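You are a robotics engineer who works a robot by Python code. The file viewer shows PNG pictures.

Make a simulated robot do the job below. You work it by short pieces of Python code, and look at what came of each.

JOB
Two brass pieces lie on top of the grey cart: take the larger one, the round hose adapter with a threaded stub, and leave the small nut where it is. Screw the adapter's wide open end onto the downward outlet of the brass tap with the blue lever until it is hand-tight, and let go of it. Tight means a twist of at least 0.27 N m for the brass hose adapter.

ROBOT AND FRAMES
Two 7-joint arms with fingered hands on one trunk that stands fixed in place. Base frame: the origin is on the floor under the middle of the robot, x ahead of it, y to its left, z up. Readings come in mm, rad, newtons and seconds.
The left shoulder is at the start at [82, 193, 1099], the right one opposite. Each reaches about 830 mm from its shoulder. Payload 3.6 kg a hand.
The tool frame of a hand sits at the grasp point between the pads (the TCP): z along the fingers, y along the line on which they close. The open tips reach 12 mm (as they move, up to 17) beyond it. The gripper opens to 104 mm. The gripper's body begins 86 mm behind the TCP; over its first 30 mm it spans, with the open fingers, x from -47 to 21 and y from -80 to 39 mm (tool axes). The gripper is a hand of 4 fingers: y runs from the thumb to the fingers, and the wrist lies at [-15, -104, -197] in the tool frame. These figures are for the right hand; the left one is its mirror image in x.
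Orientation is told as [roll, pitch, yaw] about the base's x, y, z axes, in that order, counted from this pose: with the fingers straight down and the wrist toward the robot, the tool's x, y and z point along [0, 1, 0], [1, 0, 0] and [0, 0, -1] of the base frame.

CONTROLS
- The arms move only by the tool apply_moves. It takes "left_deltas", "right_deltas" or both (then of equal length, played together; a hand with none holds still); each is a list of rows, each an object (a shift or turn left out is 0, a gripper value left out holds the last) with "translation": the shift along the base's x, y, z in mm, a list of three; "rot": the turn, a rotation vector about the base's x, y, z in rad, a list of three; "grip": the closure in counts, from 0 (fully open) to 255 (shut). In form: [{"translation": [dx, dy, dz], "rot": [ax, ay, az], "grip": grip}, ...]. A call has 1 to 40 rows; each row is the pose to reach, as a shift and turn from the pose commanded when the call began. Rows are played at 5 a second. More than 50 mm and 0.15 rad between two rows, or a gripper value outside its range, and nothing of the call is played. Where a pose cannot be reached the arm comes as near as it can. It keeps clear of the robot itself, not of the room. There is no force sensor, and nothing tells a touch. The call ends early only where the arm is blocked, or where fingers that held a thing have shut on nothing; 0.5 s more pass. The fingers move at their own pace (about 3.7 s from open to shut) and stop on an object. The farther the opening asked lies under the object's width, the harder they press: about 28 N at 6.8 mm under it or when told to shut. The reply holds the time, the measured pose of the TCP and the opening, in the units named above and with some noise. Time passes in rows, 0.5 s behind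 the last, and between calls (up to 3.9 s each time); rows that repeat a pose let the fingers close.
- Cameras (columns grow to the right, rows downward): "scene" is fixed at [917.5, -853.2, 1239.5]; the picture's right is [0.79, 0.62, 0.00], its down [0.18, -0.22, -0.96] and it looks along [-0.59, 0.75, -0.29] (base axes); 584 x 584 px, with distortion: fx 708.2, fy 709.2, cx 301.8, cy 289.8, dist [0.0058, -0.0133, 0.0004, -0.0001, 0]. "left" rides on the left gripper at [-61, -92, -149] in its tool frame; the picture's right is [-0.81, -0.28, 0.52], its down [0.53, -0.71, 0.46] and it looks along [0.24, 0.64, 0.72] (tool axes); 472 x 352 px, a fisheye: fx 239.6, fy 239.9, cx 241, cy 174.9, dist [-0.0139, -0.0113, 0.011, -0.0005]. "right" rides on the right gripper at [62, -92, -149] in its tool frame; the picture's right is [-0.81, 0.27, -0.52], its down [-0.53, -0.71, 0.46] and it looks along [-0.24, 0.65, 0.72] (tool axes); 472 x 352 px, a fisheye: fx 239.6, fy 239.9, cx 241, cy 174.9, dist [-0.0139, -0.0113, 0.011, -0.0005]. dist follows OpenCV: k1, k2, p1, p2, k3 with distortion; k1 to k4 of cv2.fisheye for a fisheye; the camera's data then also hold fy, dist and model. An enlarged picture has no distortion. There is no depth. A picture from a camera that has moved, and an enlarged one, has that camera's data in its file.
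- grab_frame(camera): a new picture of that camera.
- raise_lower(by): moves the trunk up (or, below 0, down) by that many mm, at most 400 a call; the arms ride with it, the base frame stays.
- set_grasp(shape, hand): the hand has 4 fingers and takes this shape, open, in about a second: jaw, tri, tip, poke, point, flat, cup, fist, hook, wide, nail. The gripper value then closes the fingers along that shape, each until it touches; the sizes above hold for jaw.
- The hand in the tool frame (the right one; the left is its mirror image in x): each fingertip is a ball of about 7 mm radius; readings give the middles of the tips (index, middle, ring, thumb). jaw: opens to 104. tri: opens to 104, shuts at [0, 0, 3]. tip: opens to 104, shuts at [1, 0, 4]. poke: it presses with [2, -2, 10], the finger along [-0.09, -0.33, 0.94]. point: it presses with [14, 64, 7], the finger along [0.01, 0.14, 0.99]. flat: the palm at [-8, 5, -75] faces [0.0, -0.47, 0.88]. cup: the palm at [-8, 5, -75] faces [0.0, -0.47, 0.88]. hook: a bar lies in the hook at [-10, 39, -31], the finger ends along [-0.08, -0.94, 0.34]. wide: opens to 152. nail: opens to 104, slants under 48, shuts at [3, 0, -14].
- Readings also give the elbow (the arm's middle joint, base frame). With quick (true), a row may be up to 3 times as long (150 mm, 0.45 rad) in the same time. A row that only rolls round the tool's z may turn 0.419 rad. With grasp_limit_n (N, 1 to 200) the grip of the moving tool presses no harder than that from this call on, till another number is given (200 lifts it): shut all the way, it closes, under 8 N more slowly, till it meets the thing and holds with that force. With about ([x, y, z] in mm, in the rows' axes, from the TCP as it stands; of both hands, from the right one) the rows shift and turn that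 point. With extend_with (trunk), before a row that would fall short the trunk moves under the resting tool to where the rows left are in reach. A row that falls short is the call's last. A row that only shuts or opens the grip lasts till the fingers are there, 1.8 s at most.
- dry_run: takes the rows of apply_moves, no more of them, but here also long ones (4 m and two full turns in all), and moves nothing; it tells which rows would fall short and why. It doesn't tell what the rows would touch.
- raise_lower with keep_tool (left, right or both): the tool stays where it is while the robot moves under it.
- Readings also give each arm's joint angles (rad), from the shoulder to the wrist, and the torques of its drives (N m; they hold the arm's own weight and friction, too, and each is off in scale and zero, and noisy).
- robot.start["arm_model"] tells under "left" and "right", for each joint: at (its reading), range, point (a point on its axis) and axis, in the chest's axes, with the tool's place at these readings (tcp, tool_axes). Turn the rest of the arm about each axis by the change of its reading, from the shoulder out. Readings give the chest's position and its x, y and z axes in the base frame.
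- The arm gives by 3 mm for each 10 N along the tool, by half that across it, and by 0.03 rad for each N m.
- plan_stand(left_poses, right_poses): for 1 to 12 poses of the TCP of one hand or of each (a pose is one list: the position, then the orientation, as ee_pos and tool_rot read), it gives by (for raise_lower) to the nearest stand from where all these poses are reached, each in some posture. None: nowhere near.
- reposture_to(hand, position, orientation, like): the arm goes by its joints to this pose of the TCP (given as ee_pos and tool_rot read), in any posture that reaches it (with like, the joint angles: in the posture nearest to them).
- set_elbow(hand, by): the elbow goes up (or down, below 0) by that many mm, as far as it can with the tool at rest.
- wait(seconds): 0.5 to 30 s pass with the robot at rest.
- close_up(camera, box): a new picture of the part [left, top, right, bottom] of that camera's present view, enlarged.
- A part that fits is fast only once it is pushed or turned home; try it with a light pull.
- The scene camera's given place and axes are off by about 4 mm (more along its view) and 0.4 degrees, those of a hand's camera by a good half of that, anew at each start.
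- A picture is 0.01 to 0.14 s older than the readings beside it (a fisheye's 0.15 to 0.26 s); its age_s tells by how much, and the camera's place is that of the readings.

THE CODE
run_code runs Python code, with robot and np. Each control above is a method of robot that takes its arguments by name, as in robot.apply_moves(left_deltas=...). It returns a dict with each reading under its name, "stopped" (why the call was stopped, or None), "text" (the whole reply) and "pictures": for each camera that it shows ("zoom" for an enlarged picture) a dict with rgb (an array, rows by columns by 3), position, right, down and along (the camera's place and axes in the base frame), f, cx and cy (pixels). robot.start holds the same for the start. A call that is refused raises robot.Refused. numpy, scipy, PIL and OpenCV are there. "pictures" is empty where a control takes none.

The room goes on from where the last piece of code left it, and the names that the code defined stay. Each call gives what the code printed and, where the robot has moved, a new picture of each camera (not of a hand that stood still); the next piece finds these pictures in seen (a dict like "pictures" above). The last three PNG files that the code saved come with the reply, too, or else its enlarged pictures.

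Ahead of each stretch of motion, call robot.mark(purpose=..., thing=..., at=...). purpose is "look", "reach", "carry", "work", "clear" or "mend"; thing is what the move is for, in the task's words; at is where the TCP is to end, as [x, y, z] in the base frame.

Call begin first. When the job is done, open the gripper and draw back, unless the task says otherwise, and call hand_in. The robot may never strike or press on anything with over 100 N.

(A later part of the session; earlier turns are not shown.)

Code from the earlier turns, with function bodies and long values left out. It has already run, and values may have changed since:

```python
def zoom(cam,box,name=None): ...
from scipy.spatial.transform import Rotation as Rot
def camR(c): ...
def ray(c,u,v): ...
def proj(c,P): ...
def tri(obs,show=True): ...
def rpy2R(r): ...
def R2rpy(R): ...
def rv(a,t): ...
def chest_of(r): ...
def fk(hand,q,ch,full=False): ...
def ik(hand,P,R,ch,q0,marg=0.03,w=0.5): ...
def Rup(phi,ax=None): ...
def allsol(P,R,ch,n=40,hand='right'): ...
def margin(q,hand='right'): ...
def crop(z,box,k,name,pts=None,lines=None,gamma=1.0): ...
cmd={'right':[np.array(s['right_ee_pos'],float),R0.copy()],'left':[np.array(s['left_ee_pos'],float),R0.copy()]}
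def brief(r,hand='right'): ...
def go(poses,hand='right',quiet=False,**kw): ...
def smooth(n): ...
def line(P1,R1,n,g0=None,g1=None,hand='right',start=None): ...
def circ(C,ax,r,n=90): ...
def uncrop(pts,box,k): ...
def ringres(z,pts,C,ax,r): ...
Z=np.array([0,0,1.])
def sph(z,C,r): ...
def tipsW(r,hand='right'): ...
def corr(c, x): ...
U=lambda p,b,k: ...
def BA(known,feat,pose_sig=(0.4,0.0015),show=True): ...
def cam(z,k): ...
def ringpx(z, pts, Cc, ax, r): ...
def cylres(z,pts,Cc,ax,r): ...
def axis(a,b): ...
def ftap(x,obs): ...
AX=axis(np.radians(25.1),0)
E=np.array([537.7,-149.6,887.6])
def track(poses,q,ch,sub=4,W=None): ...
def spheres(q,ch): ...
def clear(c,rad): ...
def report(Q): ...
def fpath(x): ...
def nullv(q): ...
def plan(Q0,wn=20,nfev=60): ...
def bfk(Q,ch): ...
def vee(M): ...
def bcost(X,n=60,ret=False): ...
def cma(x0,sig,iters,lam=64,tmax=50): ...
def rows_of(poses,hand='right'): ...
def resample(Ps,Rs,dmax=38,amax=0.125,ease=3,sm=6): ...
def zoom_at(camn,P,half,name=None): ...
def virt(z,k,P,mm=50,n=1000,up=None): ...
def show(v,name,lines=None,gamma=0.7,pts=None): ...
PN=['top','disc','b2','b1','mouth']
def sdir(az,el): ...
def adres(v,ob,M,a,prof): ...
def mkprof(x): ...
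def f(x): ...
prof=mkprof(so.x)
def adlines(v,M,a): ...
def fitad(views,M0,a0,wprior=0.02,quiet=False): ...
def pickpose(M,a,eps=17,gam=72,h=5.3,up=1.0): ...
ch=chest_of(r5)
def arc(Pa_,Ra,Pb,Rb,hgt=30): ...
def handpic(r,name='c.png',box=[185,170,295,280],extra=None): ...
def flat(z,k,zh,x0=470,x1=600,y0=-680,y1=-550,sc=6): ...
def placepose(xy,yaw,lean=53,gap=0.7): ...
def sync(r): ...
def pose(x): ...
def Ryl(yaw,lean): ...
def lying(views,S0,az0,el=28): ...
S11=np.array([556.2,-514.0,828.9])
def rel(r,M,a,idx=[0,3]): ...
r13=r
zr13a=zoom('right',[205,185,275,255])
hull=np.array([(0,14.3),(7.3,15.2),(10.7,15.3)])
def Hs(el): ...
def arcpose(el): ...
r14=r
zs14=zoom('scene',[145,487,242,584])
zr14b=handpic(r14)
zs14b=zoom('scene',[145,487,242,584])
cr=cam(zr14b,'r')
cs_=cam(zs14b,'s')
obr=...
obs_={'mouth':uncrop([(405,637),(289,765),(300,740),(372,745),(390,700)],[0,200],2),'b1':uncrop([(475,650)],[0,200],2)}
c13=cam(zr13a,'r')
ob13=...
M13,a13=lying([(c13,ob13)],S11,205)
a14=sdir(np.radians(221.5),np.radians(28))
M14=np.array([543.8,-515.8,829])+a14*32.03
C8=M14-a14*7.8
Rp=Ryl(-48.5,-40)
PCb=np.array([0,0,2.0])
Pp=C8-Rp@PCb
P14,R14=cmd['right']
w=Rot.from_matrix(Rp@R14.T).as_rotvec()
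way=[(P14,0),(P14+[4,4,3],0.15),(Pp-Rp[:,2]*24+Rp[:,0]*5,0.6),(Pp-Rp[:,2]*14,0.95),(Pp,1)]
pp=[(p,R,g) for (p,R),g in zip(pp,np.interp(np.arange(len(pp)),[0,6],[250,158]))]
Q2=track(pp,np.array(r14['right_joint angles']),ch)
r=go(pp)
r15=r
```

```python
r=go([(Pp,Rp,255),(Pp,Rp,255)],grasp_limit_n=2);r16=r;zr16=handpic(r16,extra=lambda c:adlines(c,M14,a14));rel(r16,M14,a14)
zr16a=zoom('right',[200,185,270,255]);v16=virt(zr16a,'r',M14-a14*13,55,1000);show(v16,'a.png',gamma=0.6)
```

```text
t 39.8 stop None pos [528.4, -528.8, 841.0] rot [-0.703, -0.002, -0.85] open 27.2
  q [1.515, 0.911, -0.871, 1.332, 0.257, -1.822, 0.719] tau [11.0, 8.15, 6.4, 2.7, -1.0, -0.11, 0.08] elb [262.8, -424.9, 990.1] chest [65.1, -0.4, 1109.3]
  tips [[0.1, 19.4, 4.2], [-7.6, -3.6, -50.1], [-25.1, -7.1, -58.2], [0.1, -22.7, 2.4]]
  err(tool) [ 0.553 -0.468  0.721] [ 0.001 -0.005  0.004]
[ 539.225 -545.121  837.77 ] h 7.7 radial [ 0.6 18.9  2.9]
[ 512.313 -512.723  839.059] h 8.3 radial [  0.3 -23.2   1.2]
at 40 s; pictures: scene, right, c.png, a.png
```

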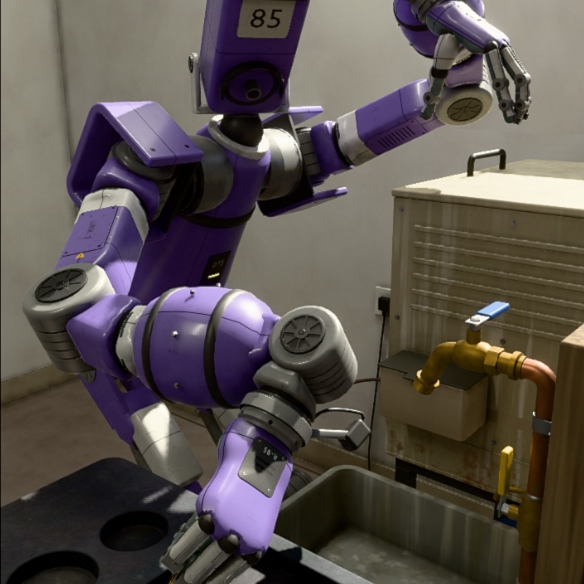

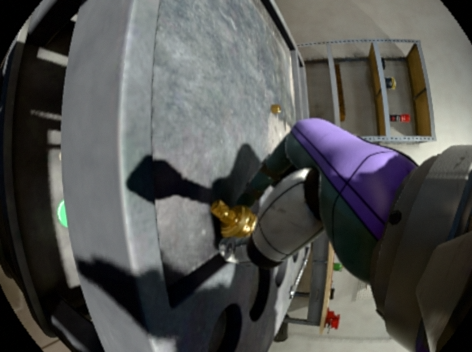

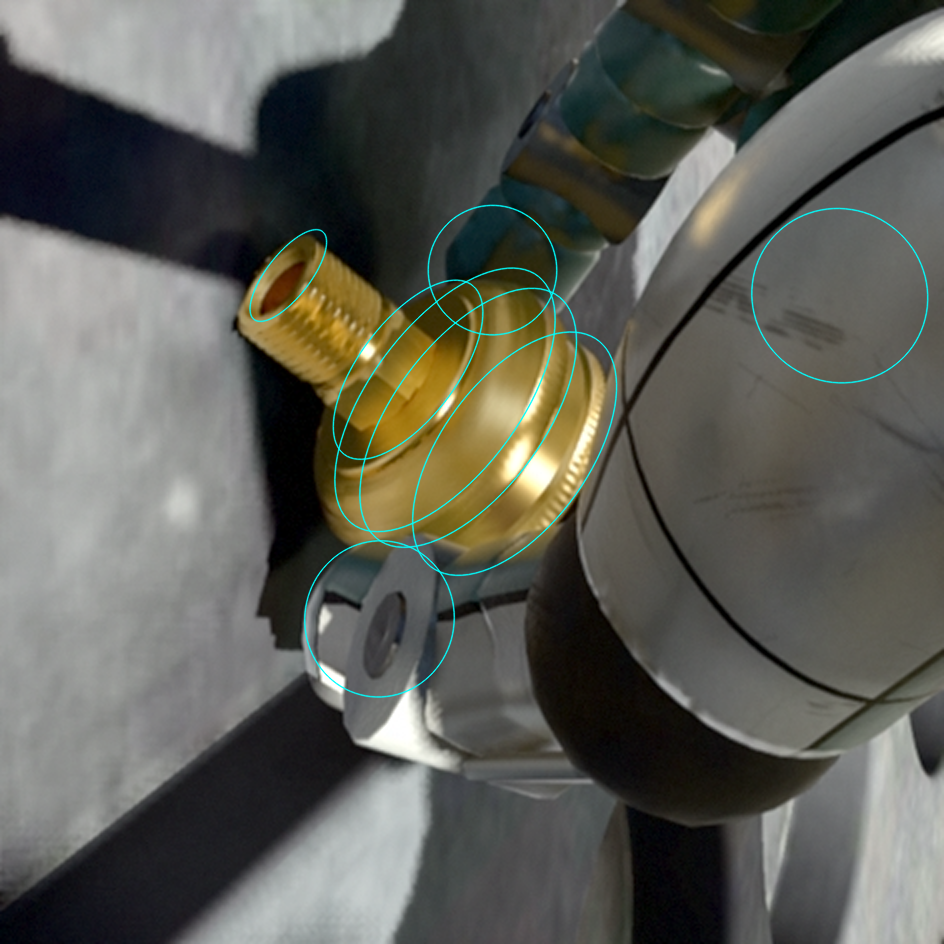

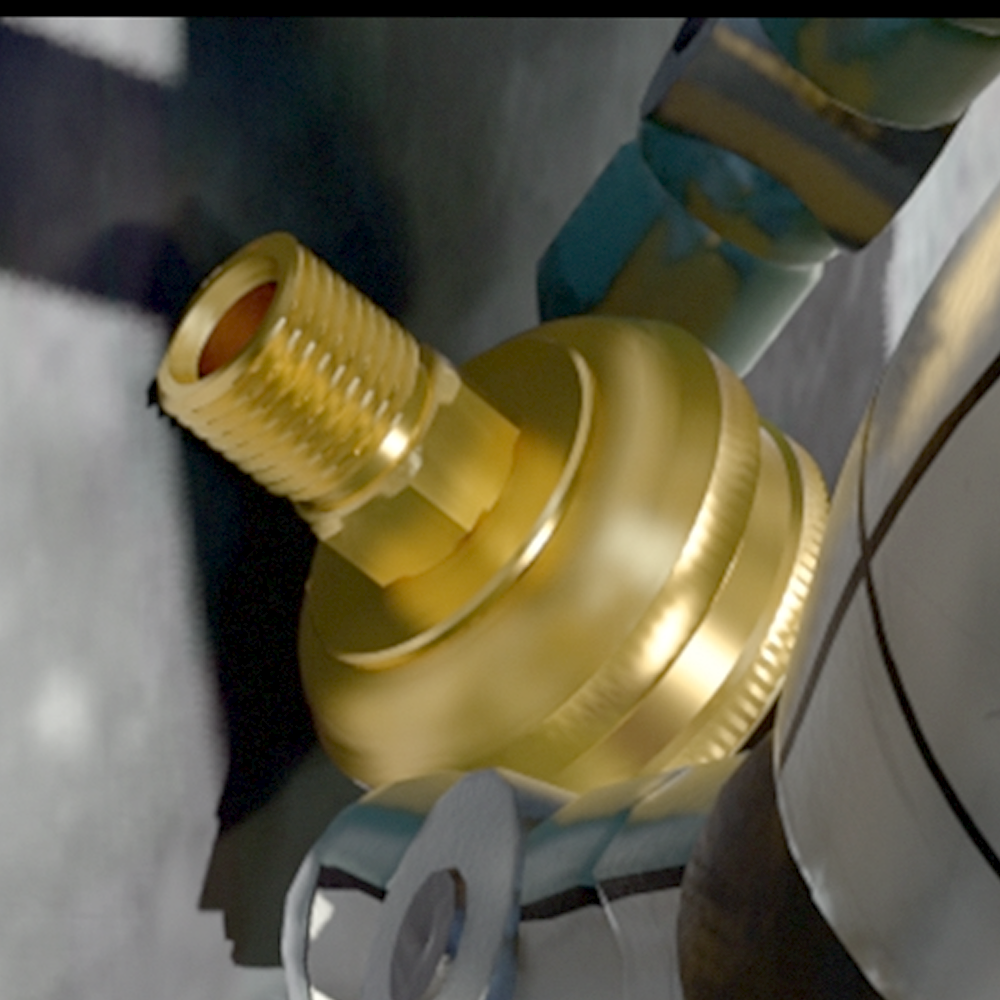

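```python
Rl=Ryl(-62,52);Cl=np.array([562,-500,840.7]);w=Rot.from_matrix(Rl@Rp.T).as_rotvec()
way=[(C8,0),(C8+[1,1,3.5],0.04)]+[(np.r_[(C8+(Cl-C8)*t)[:2],844.2],t) for t in np.linspace(0.15,0.85,8)]+[(Cl,1)]
Rw=[Rot.from_rotvec(w*b).as_matrix()@Rp for a,b in way]
pp=resample([a-R@PCb for (a,b),R in zip(way,Rw)],Rw,dmax=6,amax=0.14,ease=2,sm=3)
Q2=track(pp,np.array(r16['right_joint angles']),ch);report(Q2[::3]);print(len(pp))
d=robot.dry_run(right_deltas=rows_of(pp));print(d['text'])
if 'every row' in d['text']:
    robot.mark(purpose='mend',thing='brass hose adapter',at=[float(x) for x in pp[-1][0]])
    r=go(pp);r17=r
    if r['stopped']: sync(r)
    zr17=handpic(r17);P,R=cmd['right']
    zr17a=zoom('right',[200,185,270,255]);v17=virt(zr17a,'r',P+R@[5,0,0],55,1000);show(v17,'a.png',gamma=0.7)
```

```text
[ 1.5   0.93 -0.85  1.36  0.28 -1.81  0.74  0.  ] [ 529. -529.  844.] z [-0.5 -0.4 -0.8] y [ 0.7 -0.8  0. ] elb [ 258. -429.  992.] wr [ 542. -377. 1008.] cart 0 -18
[ 1.36  1.05 -0.66  1.52  0.46 -1.67  0.96  0.  ] [ 537. -522.  846.] z [-0.2 -0.2 -1. ] y [ 0.6 -0.8  0. ] elb [ 220. -455.  995.] wr [ 503. -407. 1035.] cart 0 -16
[ 1.1   1.21 -0.45  1.65  0.65 -1.36  1.26  0.  ] [ 545. -515.  846.] z [ 0.1  0.  -1. ] y [ 0.6 -0.8  0.1] elb [ 166. -481. 1007.] wr [ 451. -441. 1035.] cart 0 -16
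[ 0.7   1.41 -0.27  1.73  0.74 -0.87  1.67  0.  ] [ 553. -508.  846.] z [ 0.4  0.2 -0.9] y [ 0.5 -0.9  0. ] elb [ 117. -500. 1045.] wr [ 403. -469. 1007.] cart 0 -16
[ 0.23  1.5  -0.05  1.74  0.35 -0.45  2.39  0.  ] [ 560. -502.  843.] z [ 0.7  0.4 -0.7] y [ 0.5 -0.9  0. ] elb [ 102. -504. 1067.] wr [ 369. -485.  959.] cart 0 -19
14
every row is in reach
right fingertips at the last pose, as now bent (base frame): [[572.0, -516.0, 839.0], [519.0, -519.0, 866.0], [503.0, -524.0, 858.0], [551.0, -480.0, 840.0]]
t 43.0 stop None pos [558.7, -501.1, 842.7] rot [0.907, 0.002, -1.081] open 27.5
  q [0.332, 1.56, -0.23, 1.735, 0.141, -0.407, 2.688] tau [5.68, 16.62, 8.26, -0.6, -0.56, 0.05, 0.02] elb [109.1, -505.6, 1082.8] chest [65.1, -0.4, 1109.1]
  tips [[0.1, 19.4, 4.2], [-7.3, -2.5, -51.7], [-25.1, -7.1, -58.2], [0.2, -22.1, 3.1]]
  err(tool) [-0.536 -0.578 -1.934] [ 0.002 -0.001  0.001]
at 43 s; pictures: scene, right, c.png, a.png
```

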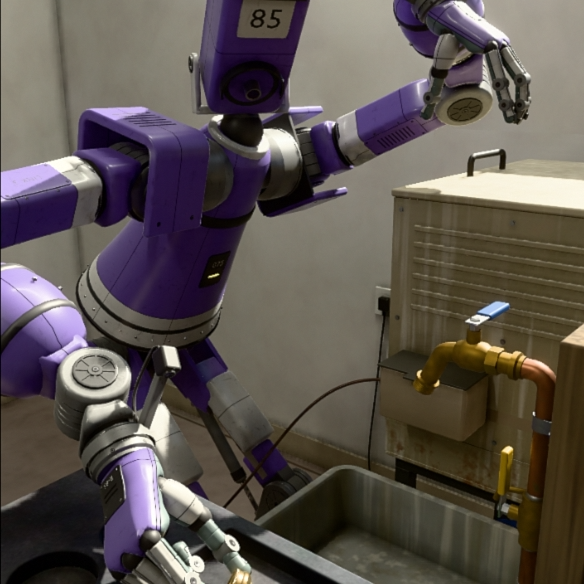

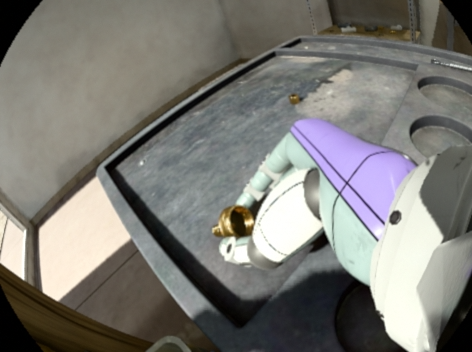

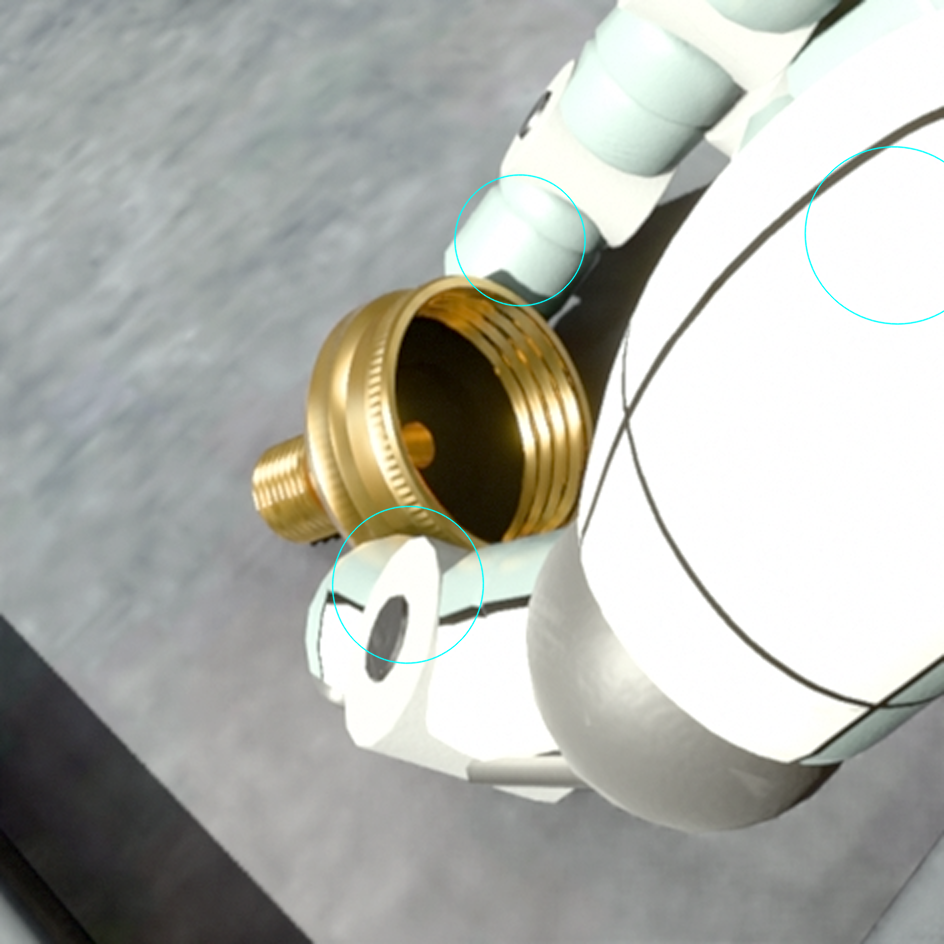

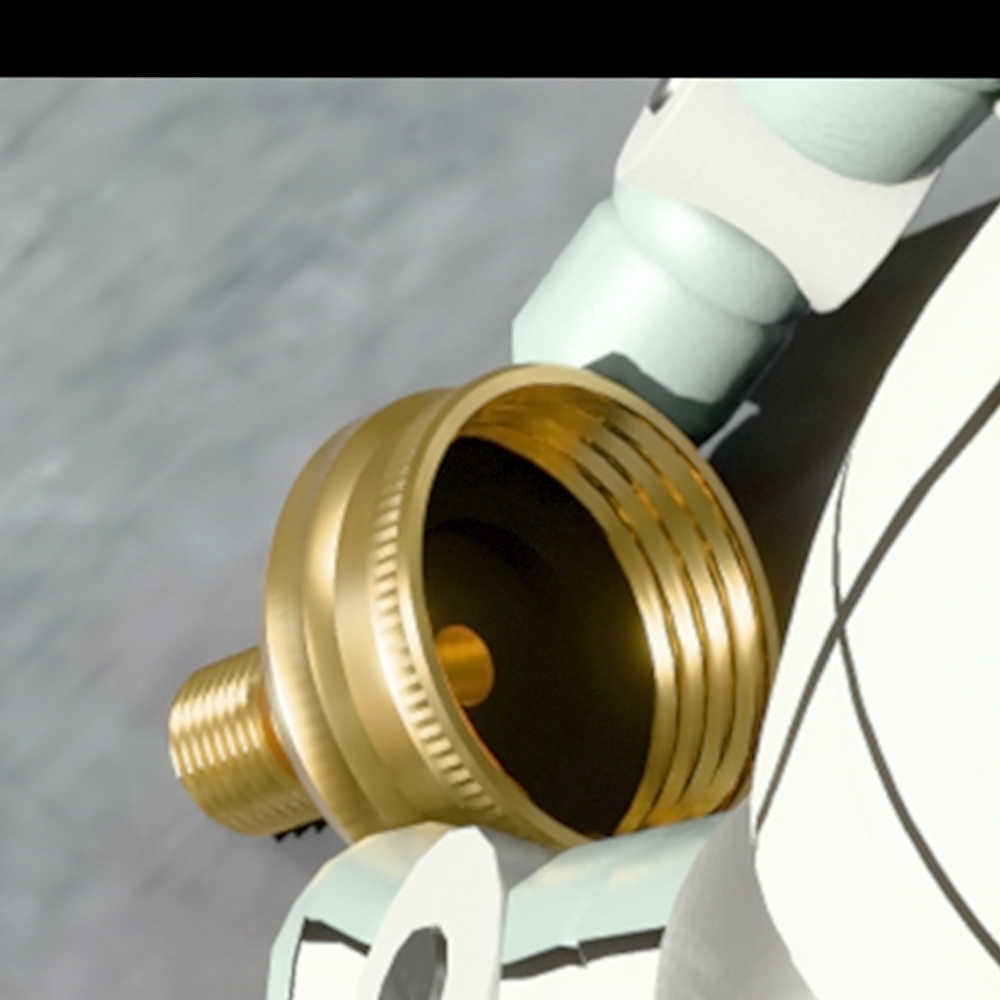

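```python
ob17={'mouth':[(540,364),(480,378),(430,440),(405,540),(412,650),(450,745),(510,820),(620,385),(700,455),(755,550),(778,630)],
 'top':[(185,683),(168,725),(180,780),(215,822)],'b2':[(335,435),(285,505),(262,600),(268,700),(305,800)]}
P,R=cmd['right'];a0=sdir(np.radians(208),np.radians(32))
M17,a17=fitad([(v17,ob17)],P+R@PCb+a0*8,a0);print(np.degrees(np.arcsin(a17[2])),np.degrees(np.arctan2(a17[1],a17[0])));rel(r17,M17,a17)
for n in PN: print(n,'lowest',circ(M17-a17*prof[n][0],a17,prof[n][1])[:,2].min().round(1))
print('cam in tool',R.T@(zr17['position']-P),R.T@(zr17['position']-r17['right_ee_pos']), Rp.T@(zr16['position']-r16['right_ee_pos']))
ob16={'top':[(280,233),(235,255),(185,310),(160,370),(175,396),(225,380),(275,325),(298,265)],
 'disc':[(460,367),(510,340),(555,340),(580,385),(560,470),(510,550),(440,620),(370,652),(320,640),(305,595)],
 'b2':[(708,350),(722,410),(700,510),(650,600),(570,700),(490,755)],'mouth':[(822,475),(828,540),(795,660),(740,745)]}
M16,a16=fitad([(v16,ob16)],M14,a14)
print('h=8 point in camera frame',camR(zr16).T@(M16-a16*8-zr16['position']),camR(zr17).T@(M17-a17*8-zr17['position']))
print('in tool',Rp.T@(M16-a16*8-zr16['position'])+[62.5,-92,-149.5],R.T@(M17-a17*8-zr17['position'])+[62.5,-92,-149.5])
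show(v17,'a.png',adlines(v17,M17,a17))
```

```text
M [ 554.877 -497.927  842.586] a [-0.764 -0.472  0.439] rms 0.148 sd [0.404 0.14  0.431 0.005 0.004]
26.049086296729232 -148.27561598449458
[ 570.798 -516.629  840.152] h 4.4 radial [ 0.4 24.2  1.4]
[ 550.565 -480.389  840.992] h 5.7 radial [  0.3 -17.2  -1.1]
top lowest 823.8
disc lowest 826.3
b2 lowest 824.1
b1 lowest 825.8
mouth lowest 829.6
cam in tool [  61.304  -94.274 -148.719] [  61.84   -93.696 -146.784] [  62.634  -91.979 -151.245]
M [ 521.797 -531.624  843.873] a [-0.681 -0.571  0.458] rms 0.169 sd [0.134 0.45  0.231 0.006 0.007]
h=8 point in camera frame [ -4.136  37.442 183.032] [ -4.786  39.013 183.167]
in tool [ 0.598 -2.091  2.161] [ 1.057 -3.367  3.683]
at 43 s; pictures: a.png
```

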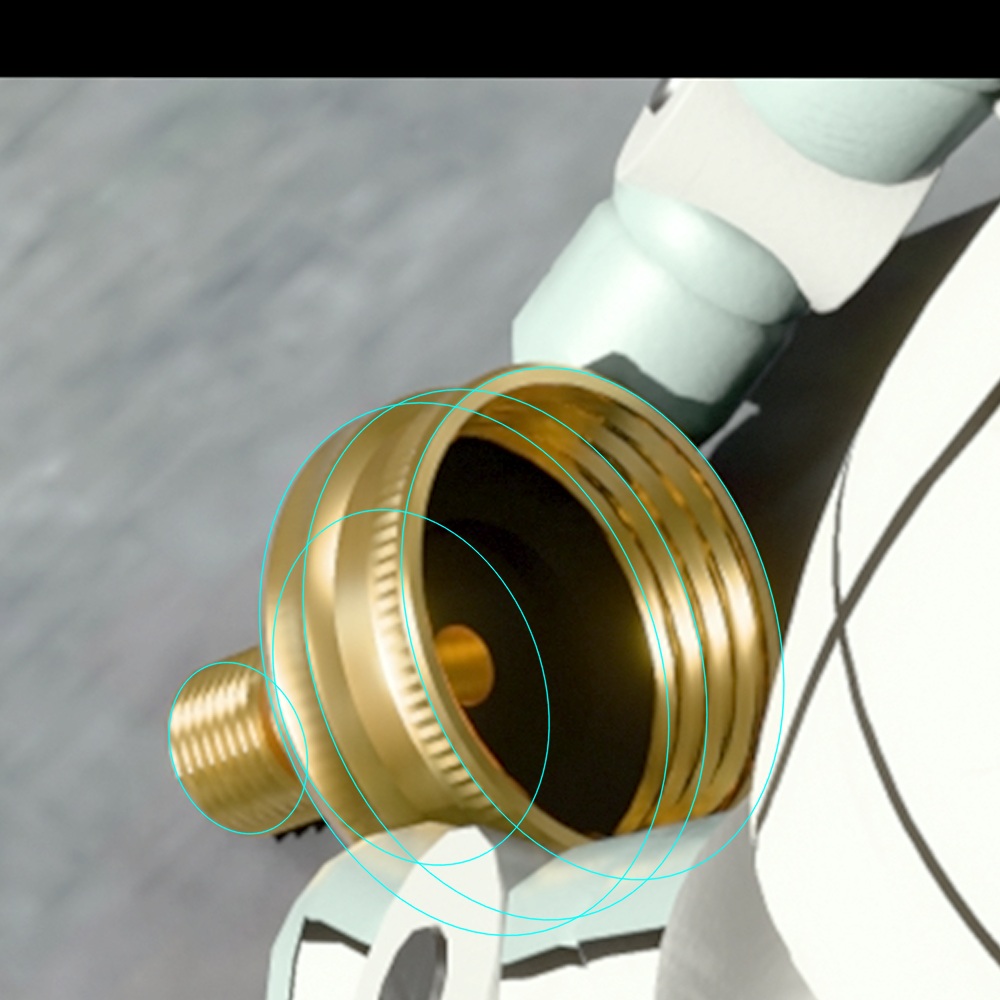

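```python
PCr=np.array([0,0,3.6]);P,R=cmd['right'];C0=P+R@PCr;ah=sdir(np.radians(209),0)
def H8(el): return (-(7.5-hull[:,0])*np.sin(el)+hull[:,1]*np.cos(el)).max()
def rollpose(el,lean,dl=1.5,k=1.12):
    es=np.radians(np.linspace(27,el,60));hs=np.array([H8(e) for e in es]);dx=-((hs[1:]+hs[:-1])/2*np.diff(es)).sum()
    R=Ryl(-62,lean);return C0+ah*dx*k+Z*(hs[-1]-hs[0]-dl)-R@PCr,R
pp=[rollpose(27-75*t,52-22*t) for t in smooth(9)]
Q2=track(pp,np.array(r17['right_joint angles']),ch);report(Q2[::2])
robot.mark(purpose='mend',thing='brass hose adapter',at=[float(x) for x in rollpose(-80,0)[0]])
r=go(pp);r18=r
if r['stopped']: sync(r)
zr18=handpic(r18);zs18=zoom('scene',[160,487,257,584]);crop(zs18,[0,200,584,584],2,'a.png',gamma=0.6);
```

```text
[ 0.36  1.54 -0.24  1.73  0.21 -0.42  2.59  0.  ] [ 560. -501.  841.] z [ 0.7  0.4 -0.6] y [ 0.5 -0.9 -0. ] elb [ 106. -505. 1077.] wr [ 367. -486.  952.] cart 0 -21
[ 0.4   1.56 -0.25  1.75  0.4  -0.48  2.39  0.  ] [ 556. -503.  841.] z [ 0.6  0.3 -0.7] y [ 0.5 -0.9 -0. ] elb [ 108. -505. 1084.] wr [ 372. -483.  967.] cart 0 -20
[ 0.46  1.55 -0.23  1.76  0.62 -0.61  2.09  0.  ] [ 550. -507.  842.] z [ 0.6  0.3 -0.8] y [ 0.5 -0.9 -0. ] elb [ 109. -505. 1081.] wr [ 380. -479.  985.] cart 0 -20
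[ 0.56  1.5  -0.23  1.76  0.73 -0.77  1.87  0.  ] [ 544. -510.  842.] z [ 0.5  0.3 -0.8] y [ 0.5 -0.9 -0. ] elb [ 110. -504. 1069.] wr [ 389. -474. 1000.] cart 0 -20
[ 0.61  1.47 -0.24  1.75  0.75 -0.84  1.79  0.  ] [ 541. -511.  841.] z [ 0.4  0.2 -0.9] y [ 0.5 -0.9 -0. ] elb [ 112. -503. 1061.] wr [ 394. -472. 1005.] cart 0 -20
t 45.0 stop None pos [541.3, -509.8, 841.9] rot [0.523, 0.0, -1.081] open 27.5
  q [0.623, 1.484, -0.276, 1.756, 0.752, -0.829, 1.808] tau [6.1, 17.13, 7.66, 0.36, -0.47, 0.11, -0.06] elb [113.7, -505.5, 1065.8] chest [65.0, -0.3, 1109.9]
  tips [[0.1, 19.4, 4.2], [-7.3, -2.5, -51.7], [-25.1, -7.1, -58.2], [0.2, -22.1, 3.1]]
  err(tool) [ 0.751 -1.465 -0.156] [ 0.001 -0.001 -0.001]
at 45 s; pictures: scene, right, c.png, a.png
```

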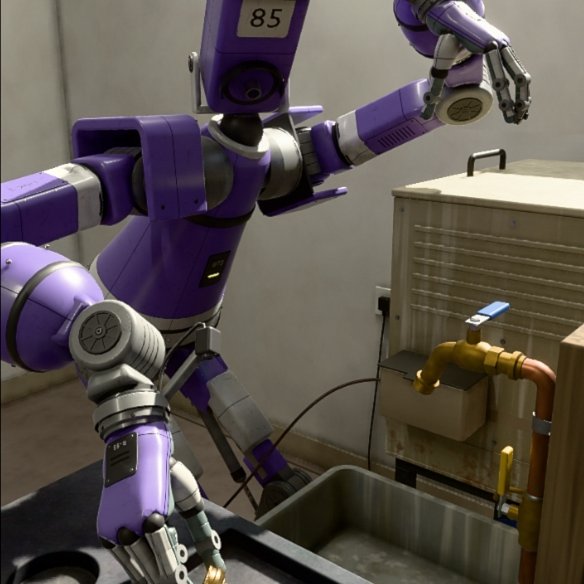

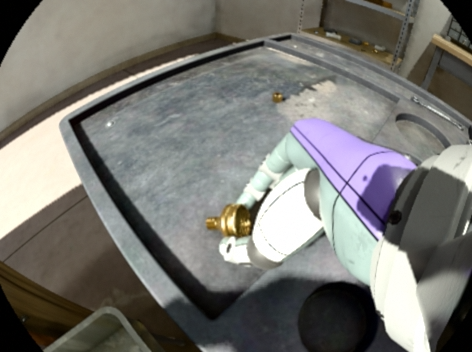

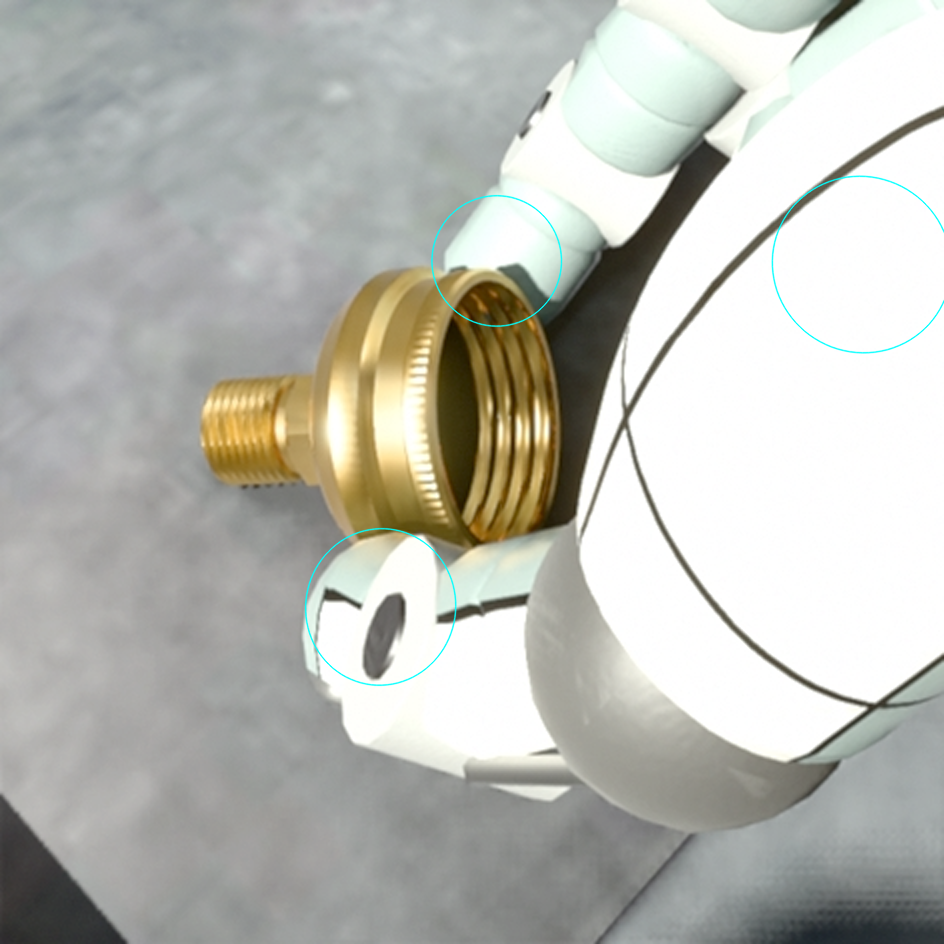

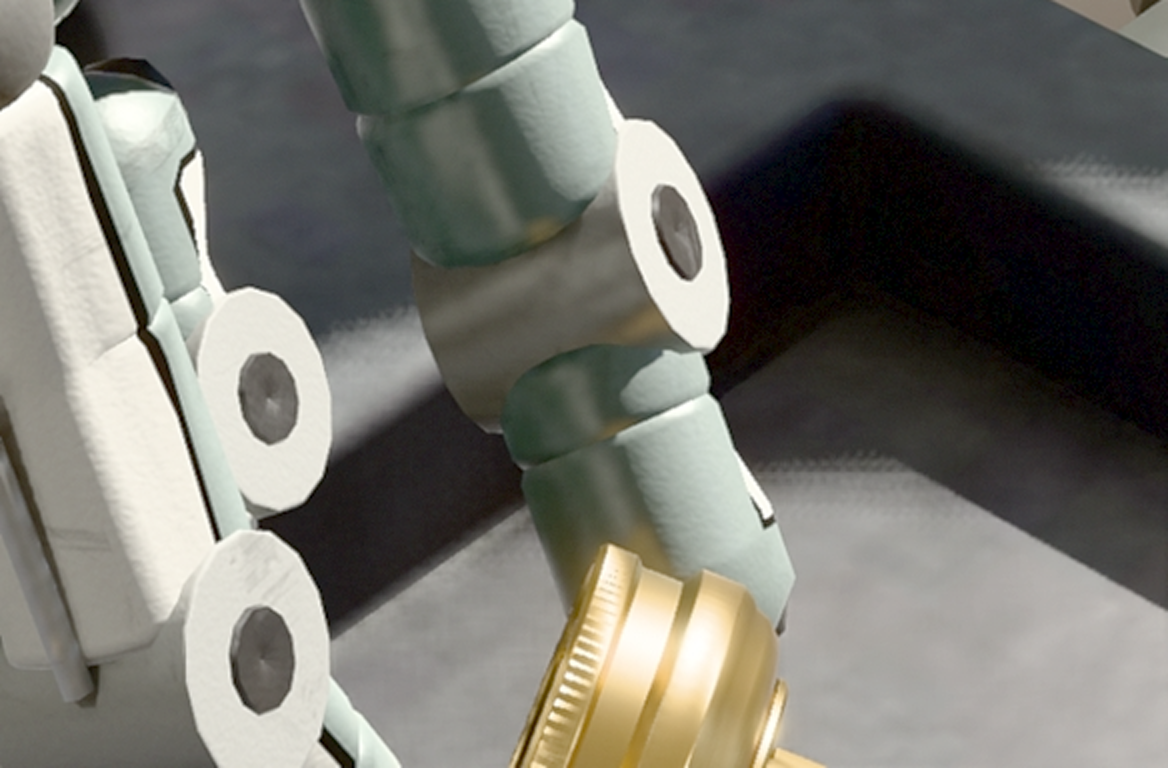

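```python
P,R=cmd['right']
robot.mark(purpose='carry',thing='brass hose adapter',at=[float(x) for x in E-AX*35])
r=go(line(P+[4,2,20],Ryl(-55,20),7,255,255),grasp_limit_n=3);r19=r
if r['stopped']: sync(r)
zr19=handpic(r19);zs19=zoom('scene',[165,487,262,584]);crop(zs19,[0,150,584,584],2,'b.png',gamma=0.6);
P,R=cmd['right'];zr19a=zoom('right',[195,180,275,260]);v19=virt(zr19a,'r',P+R@[0,-2,8],55,1000);show(v19,'a.png',gamma=0.8)
```

```text
t 46.6 stop None pos [544.9, -508.9, 862.9] rot [0.349, -0.002, -0.961] open 27.4
  q [0.878, 1.368, -0.312, 1.702, 0.857, -1.077, 1.395] tau [7.4, 16.09, 8.29, 0.9, -0.52, 0.63, 0.01] elb [131.0, -495.2, 1038.6] chest [65.2, -0.4, 1109.9]
  tips [[0.1, 19.4, 4.2], [-7.6, -3.1, -53.4], [-25.2, -6.8, -61.0], [-0.6, -20.5, 2.7]]
  err(tool) [ 0.318 -0.713 -1.492] [-0.002 -0.     0.   ]
at 47 s; pictures: scene, right, c.png, b.png, a.png
```

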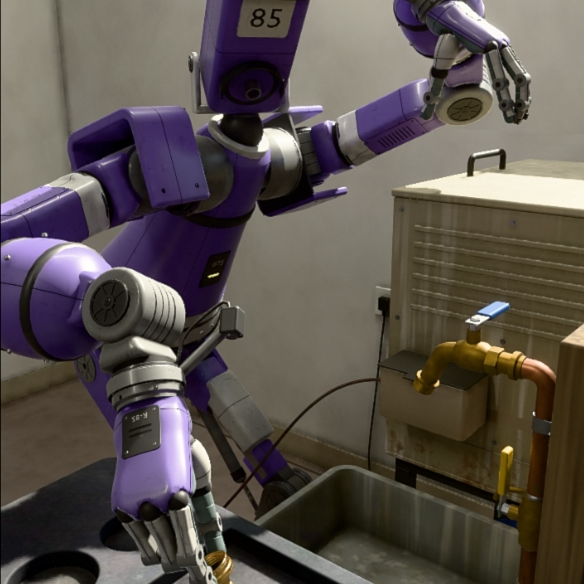

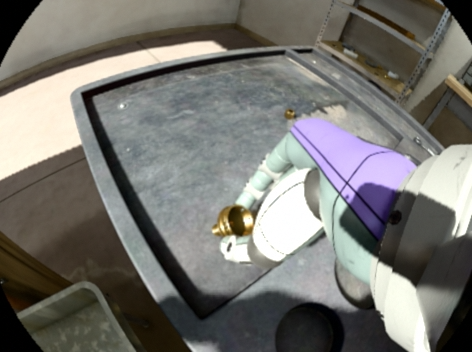

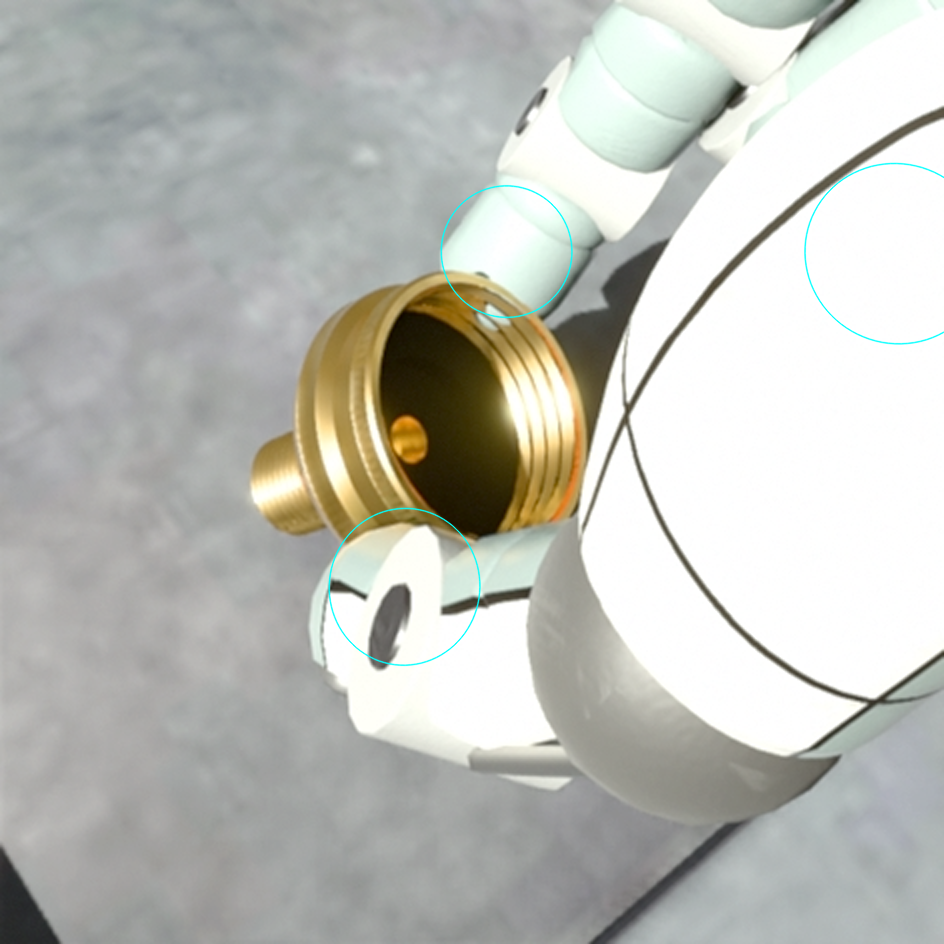

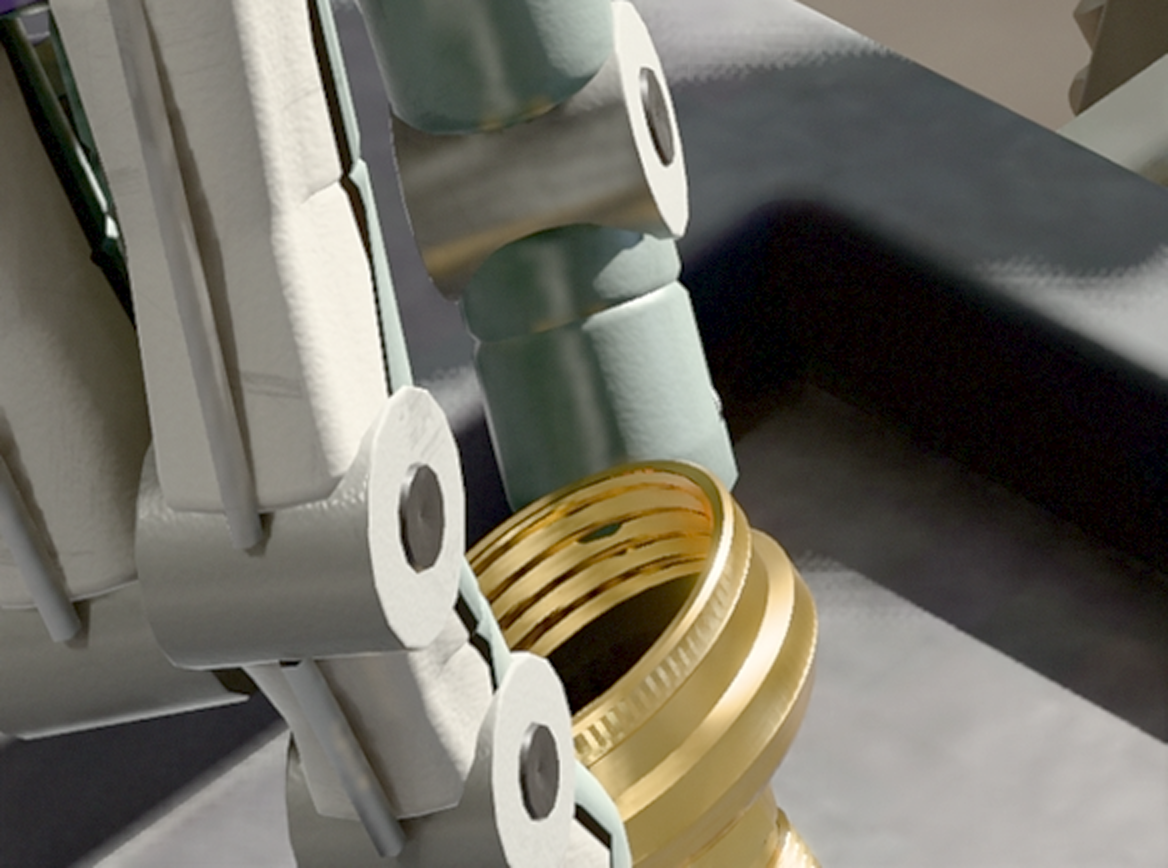

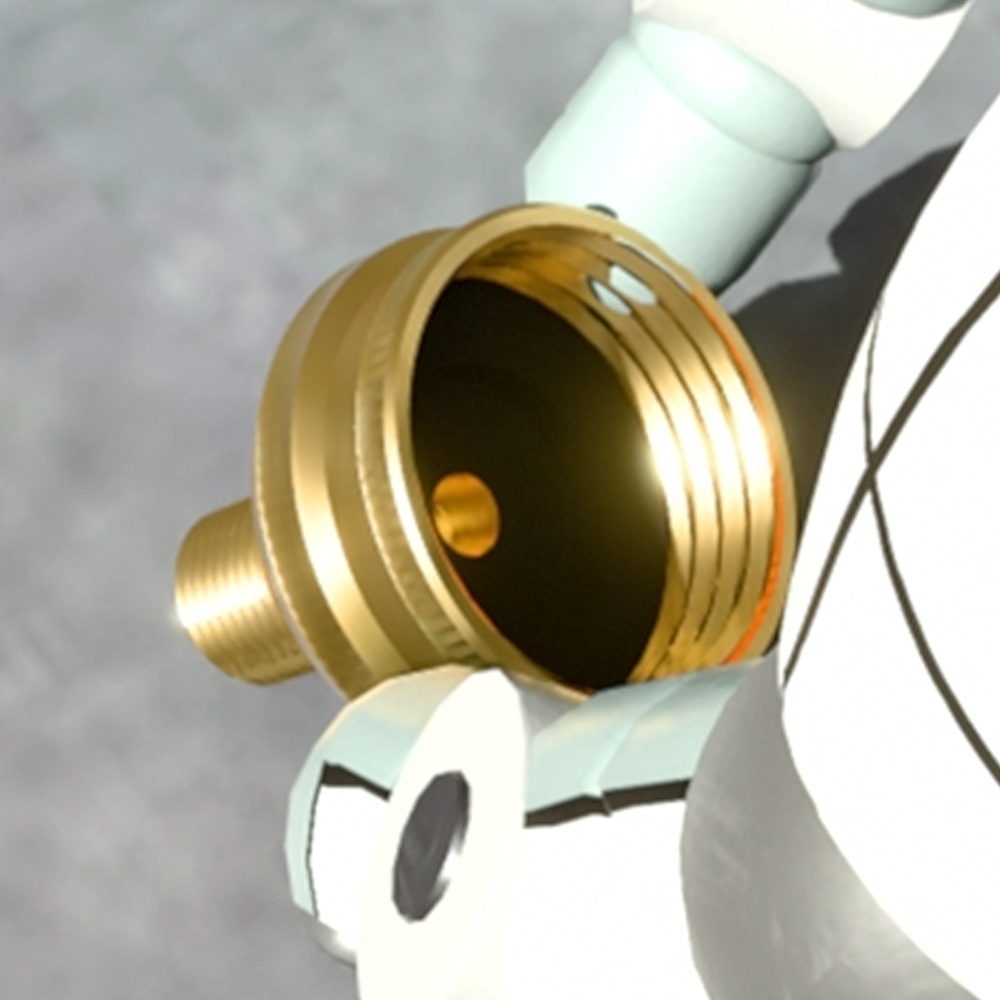

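```python
ob19={'mouth':[(540,203),(470,220),(415,280),(388,380),(400,500),(440,600),(490,660),(630,225),(710,295),(770,400),(796,520)],
 'top':[(190,532),(173,580),(185,630),(220,672)],'b2':[(340,270),(280,345),(253,460),(268,570),(315,665)]}
P,R=cmd['right'];a0=sdir(np.radians(215),np.radians(62))
def ang(a): return np.degrees([np.arctan2(a[1],a[0]),np.arcsin(a[2])]).round(1)
M19,a19=fitad([(v19,ob19)],P+R@PCr+a0*8,a0);print(ang(a19))
CT=np.array([62.5,-92,-149.5])
print('h=8 in tool',R.T@(M19-a19*8-zr19a['position'])+CT,R.T@a19)
cs_=cam(zs19,'s');u=lambda p:uncrop(p,[0,150],2)
obs_={'mouth':u([(470,550),(520,510),(590,473),(660,459),(715,473),(735,520),(715,585),(670,655),(580,730)]),'b2':u([(810,595),(817,650),(785,730),(720,805),(640,855)])}
Ms,as_=fitad([(cs_,obs_)],M19,a19,0.1);print(ang(as_))
for uv,v in [((622,288),v19)]:
    p,d=ray(v,*uv);ts=np.linspace(150,230,800);X=p+np.outer(ts,d);h=-(X-M19)@a19;rad=np.linalg.norm(X-M19+np.outer(h,a19),axis=1);i=np.where((rad[:-1]<12.9)&(rad[1:]>=12.9))[0][0];print('index pad at h',h[i],R.T@(X[i]-M19+h[i]*a19))
p,d=ray(cs_,*u([(602,534)])[0]);ts=np.linspace(560,680,1200);X=p+np.outer(ts,d);h=-(X-Ms)@as_;rad=np.linalg.norm(X-Ms+np.outer(h,as_),axis=1);i=np.where((rad[:-1]<12.9)&(rad[1:]>=12.9))[0][0];print('thumb pad at h',h[i],R.T@(X[i]-Ms+h[i]*as_))
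zs19b=zoom('scene',[165,487,262,584]);crop(zs19b,[0,150,584,584],2,'b.png',gamma=0.6,lines=adlines(cs_,Ms,as_));
```

```text
M [ 542.796 -508.21   862.771] a [-0.381 -0.317  0.868] rms 0.137 sd [0.186 0.219 0.474 0.004 0.003]
[-140.2   60.3]
h=8 in tool [ 1.41 -1.72  5.  ] [-0.167  0.041 -0.985]
M [ 542.565 -508.082  861.26 ] a [-0.346 -0.276  0.897] rms 0.161 sd [0.887 0.874 0.943 0.006 0.01 ]
[-141.4   63.7]
index pad at h 3.4729773095020033 [ 0.11  12.852  0.521]
thumb pad at h 4.124013724771806 [ -0.362 -12.852  -0.32 ]
at 47 s; pictures: b.png
```

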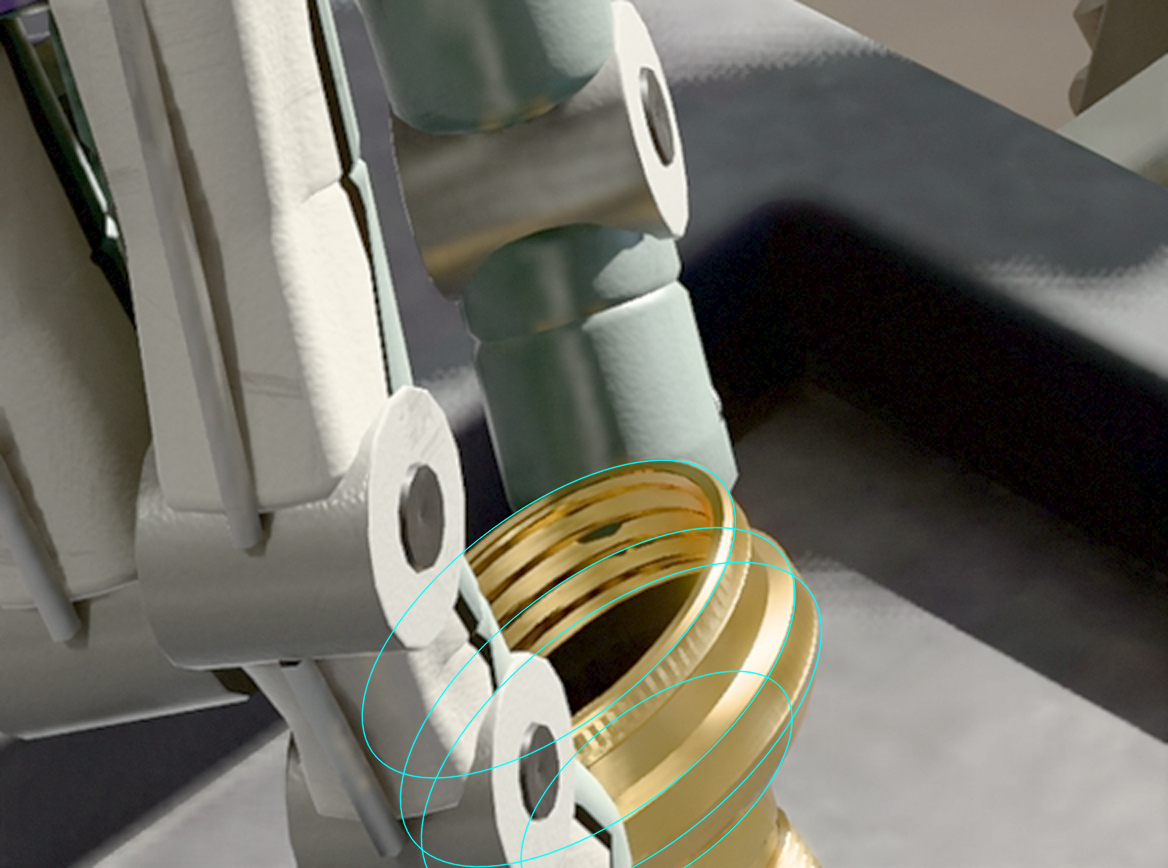

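```python
r=robot.wait(seconds=2);brief(r);r20=r
zs20=zoom('scene',[165,487,262,584]);crop(zs20,[0,150,584,584],2,'b.png',gamma=0.6);
zr20a=zoom('right',[195,180,275,260]);v20=virt(zr20a,'r',P+R@[0,-2,8],55,1000);show(v20,'a.png',gamma=0.8)
```

```text
t 48.6 stop None pos [544.8, -509.0, 862.9] rot [0.349, -0.002, -0.961] open 27.9
  q [0.876, 1.368, -0.312, 1.702, 0.857, -1.075, 1.396] tau [7.05, 16.26, 8.56, 1.31, -0.62, 0.6, 0.05] elb [131.0, -495.2, 1038.6] chest [65.1, -0.4, 1109.9]
  tips [[0.1, 19.4, 4.2], [-7.6, -3.1, -53.4], [-25.2, -6.8, -61.0], [1.0, -20.7, 2.1]]
  err(tool) [ 0.187 -0.688 -1.539] [-0.002 -0.     0.   ]
at 49 s; pictures: scene, b.png, a.png
```

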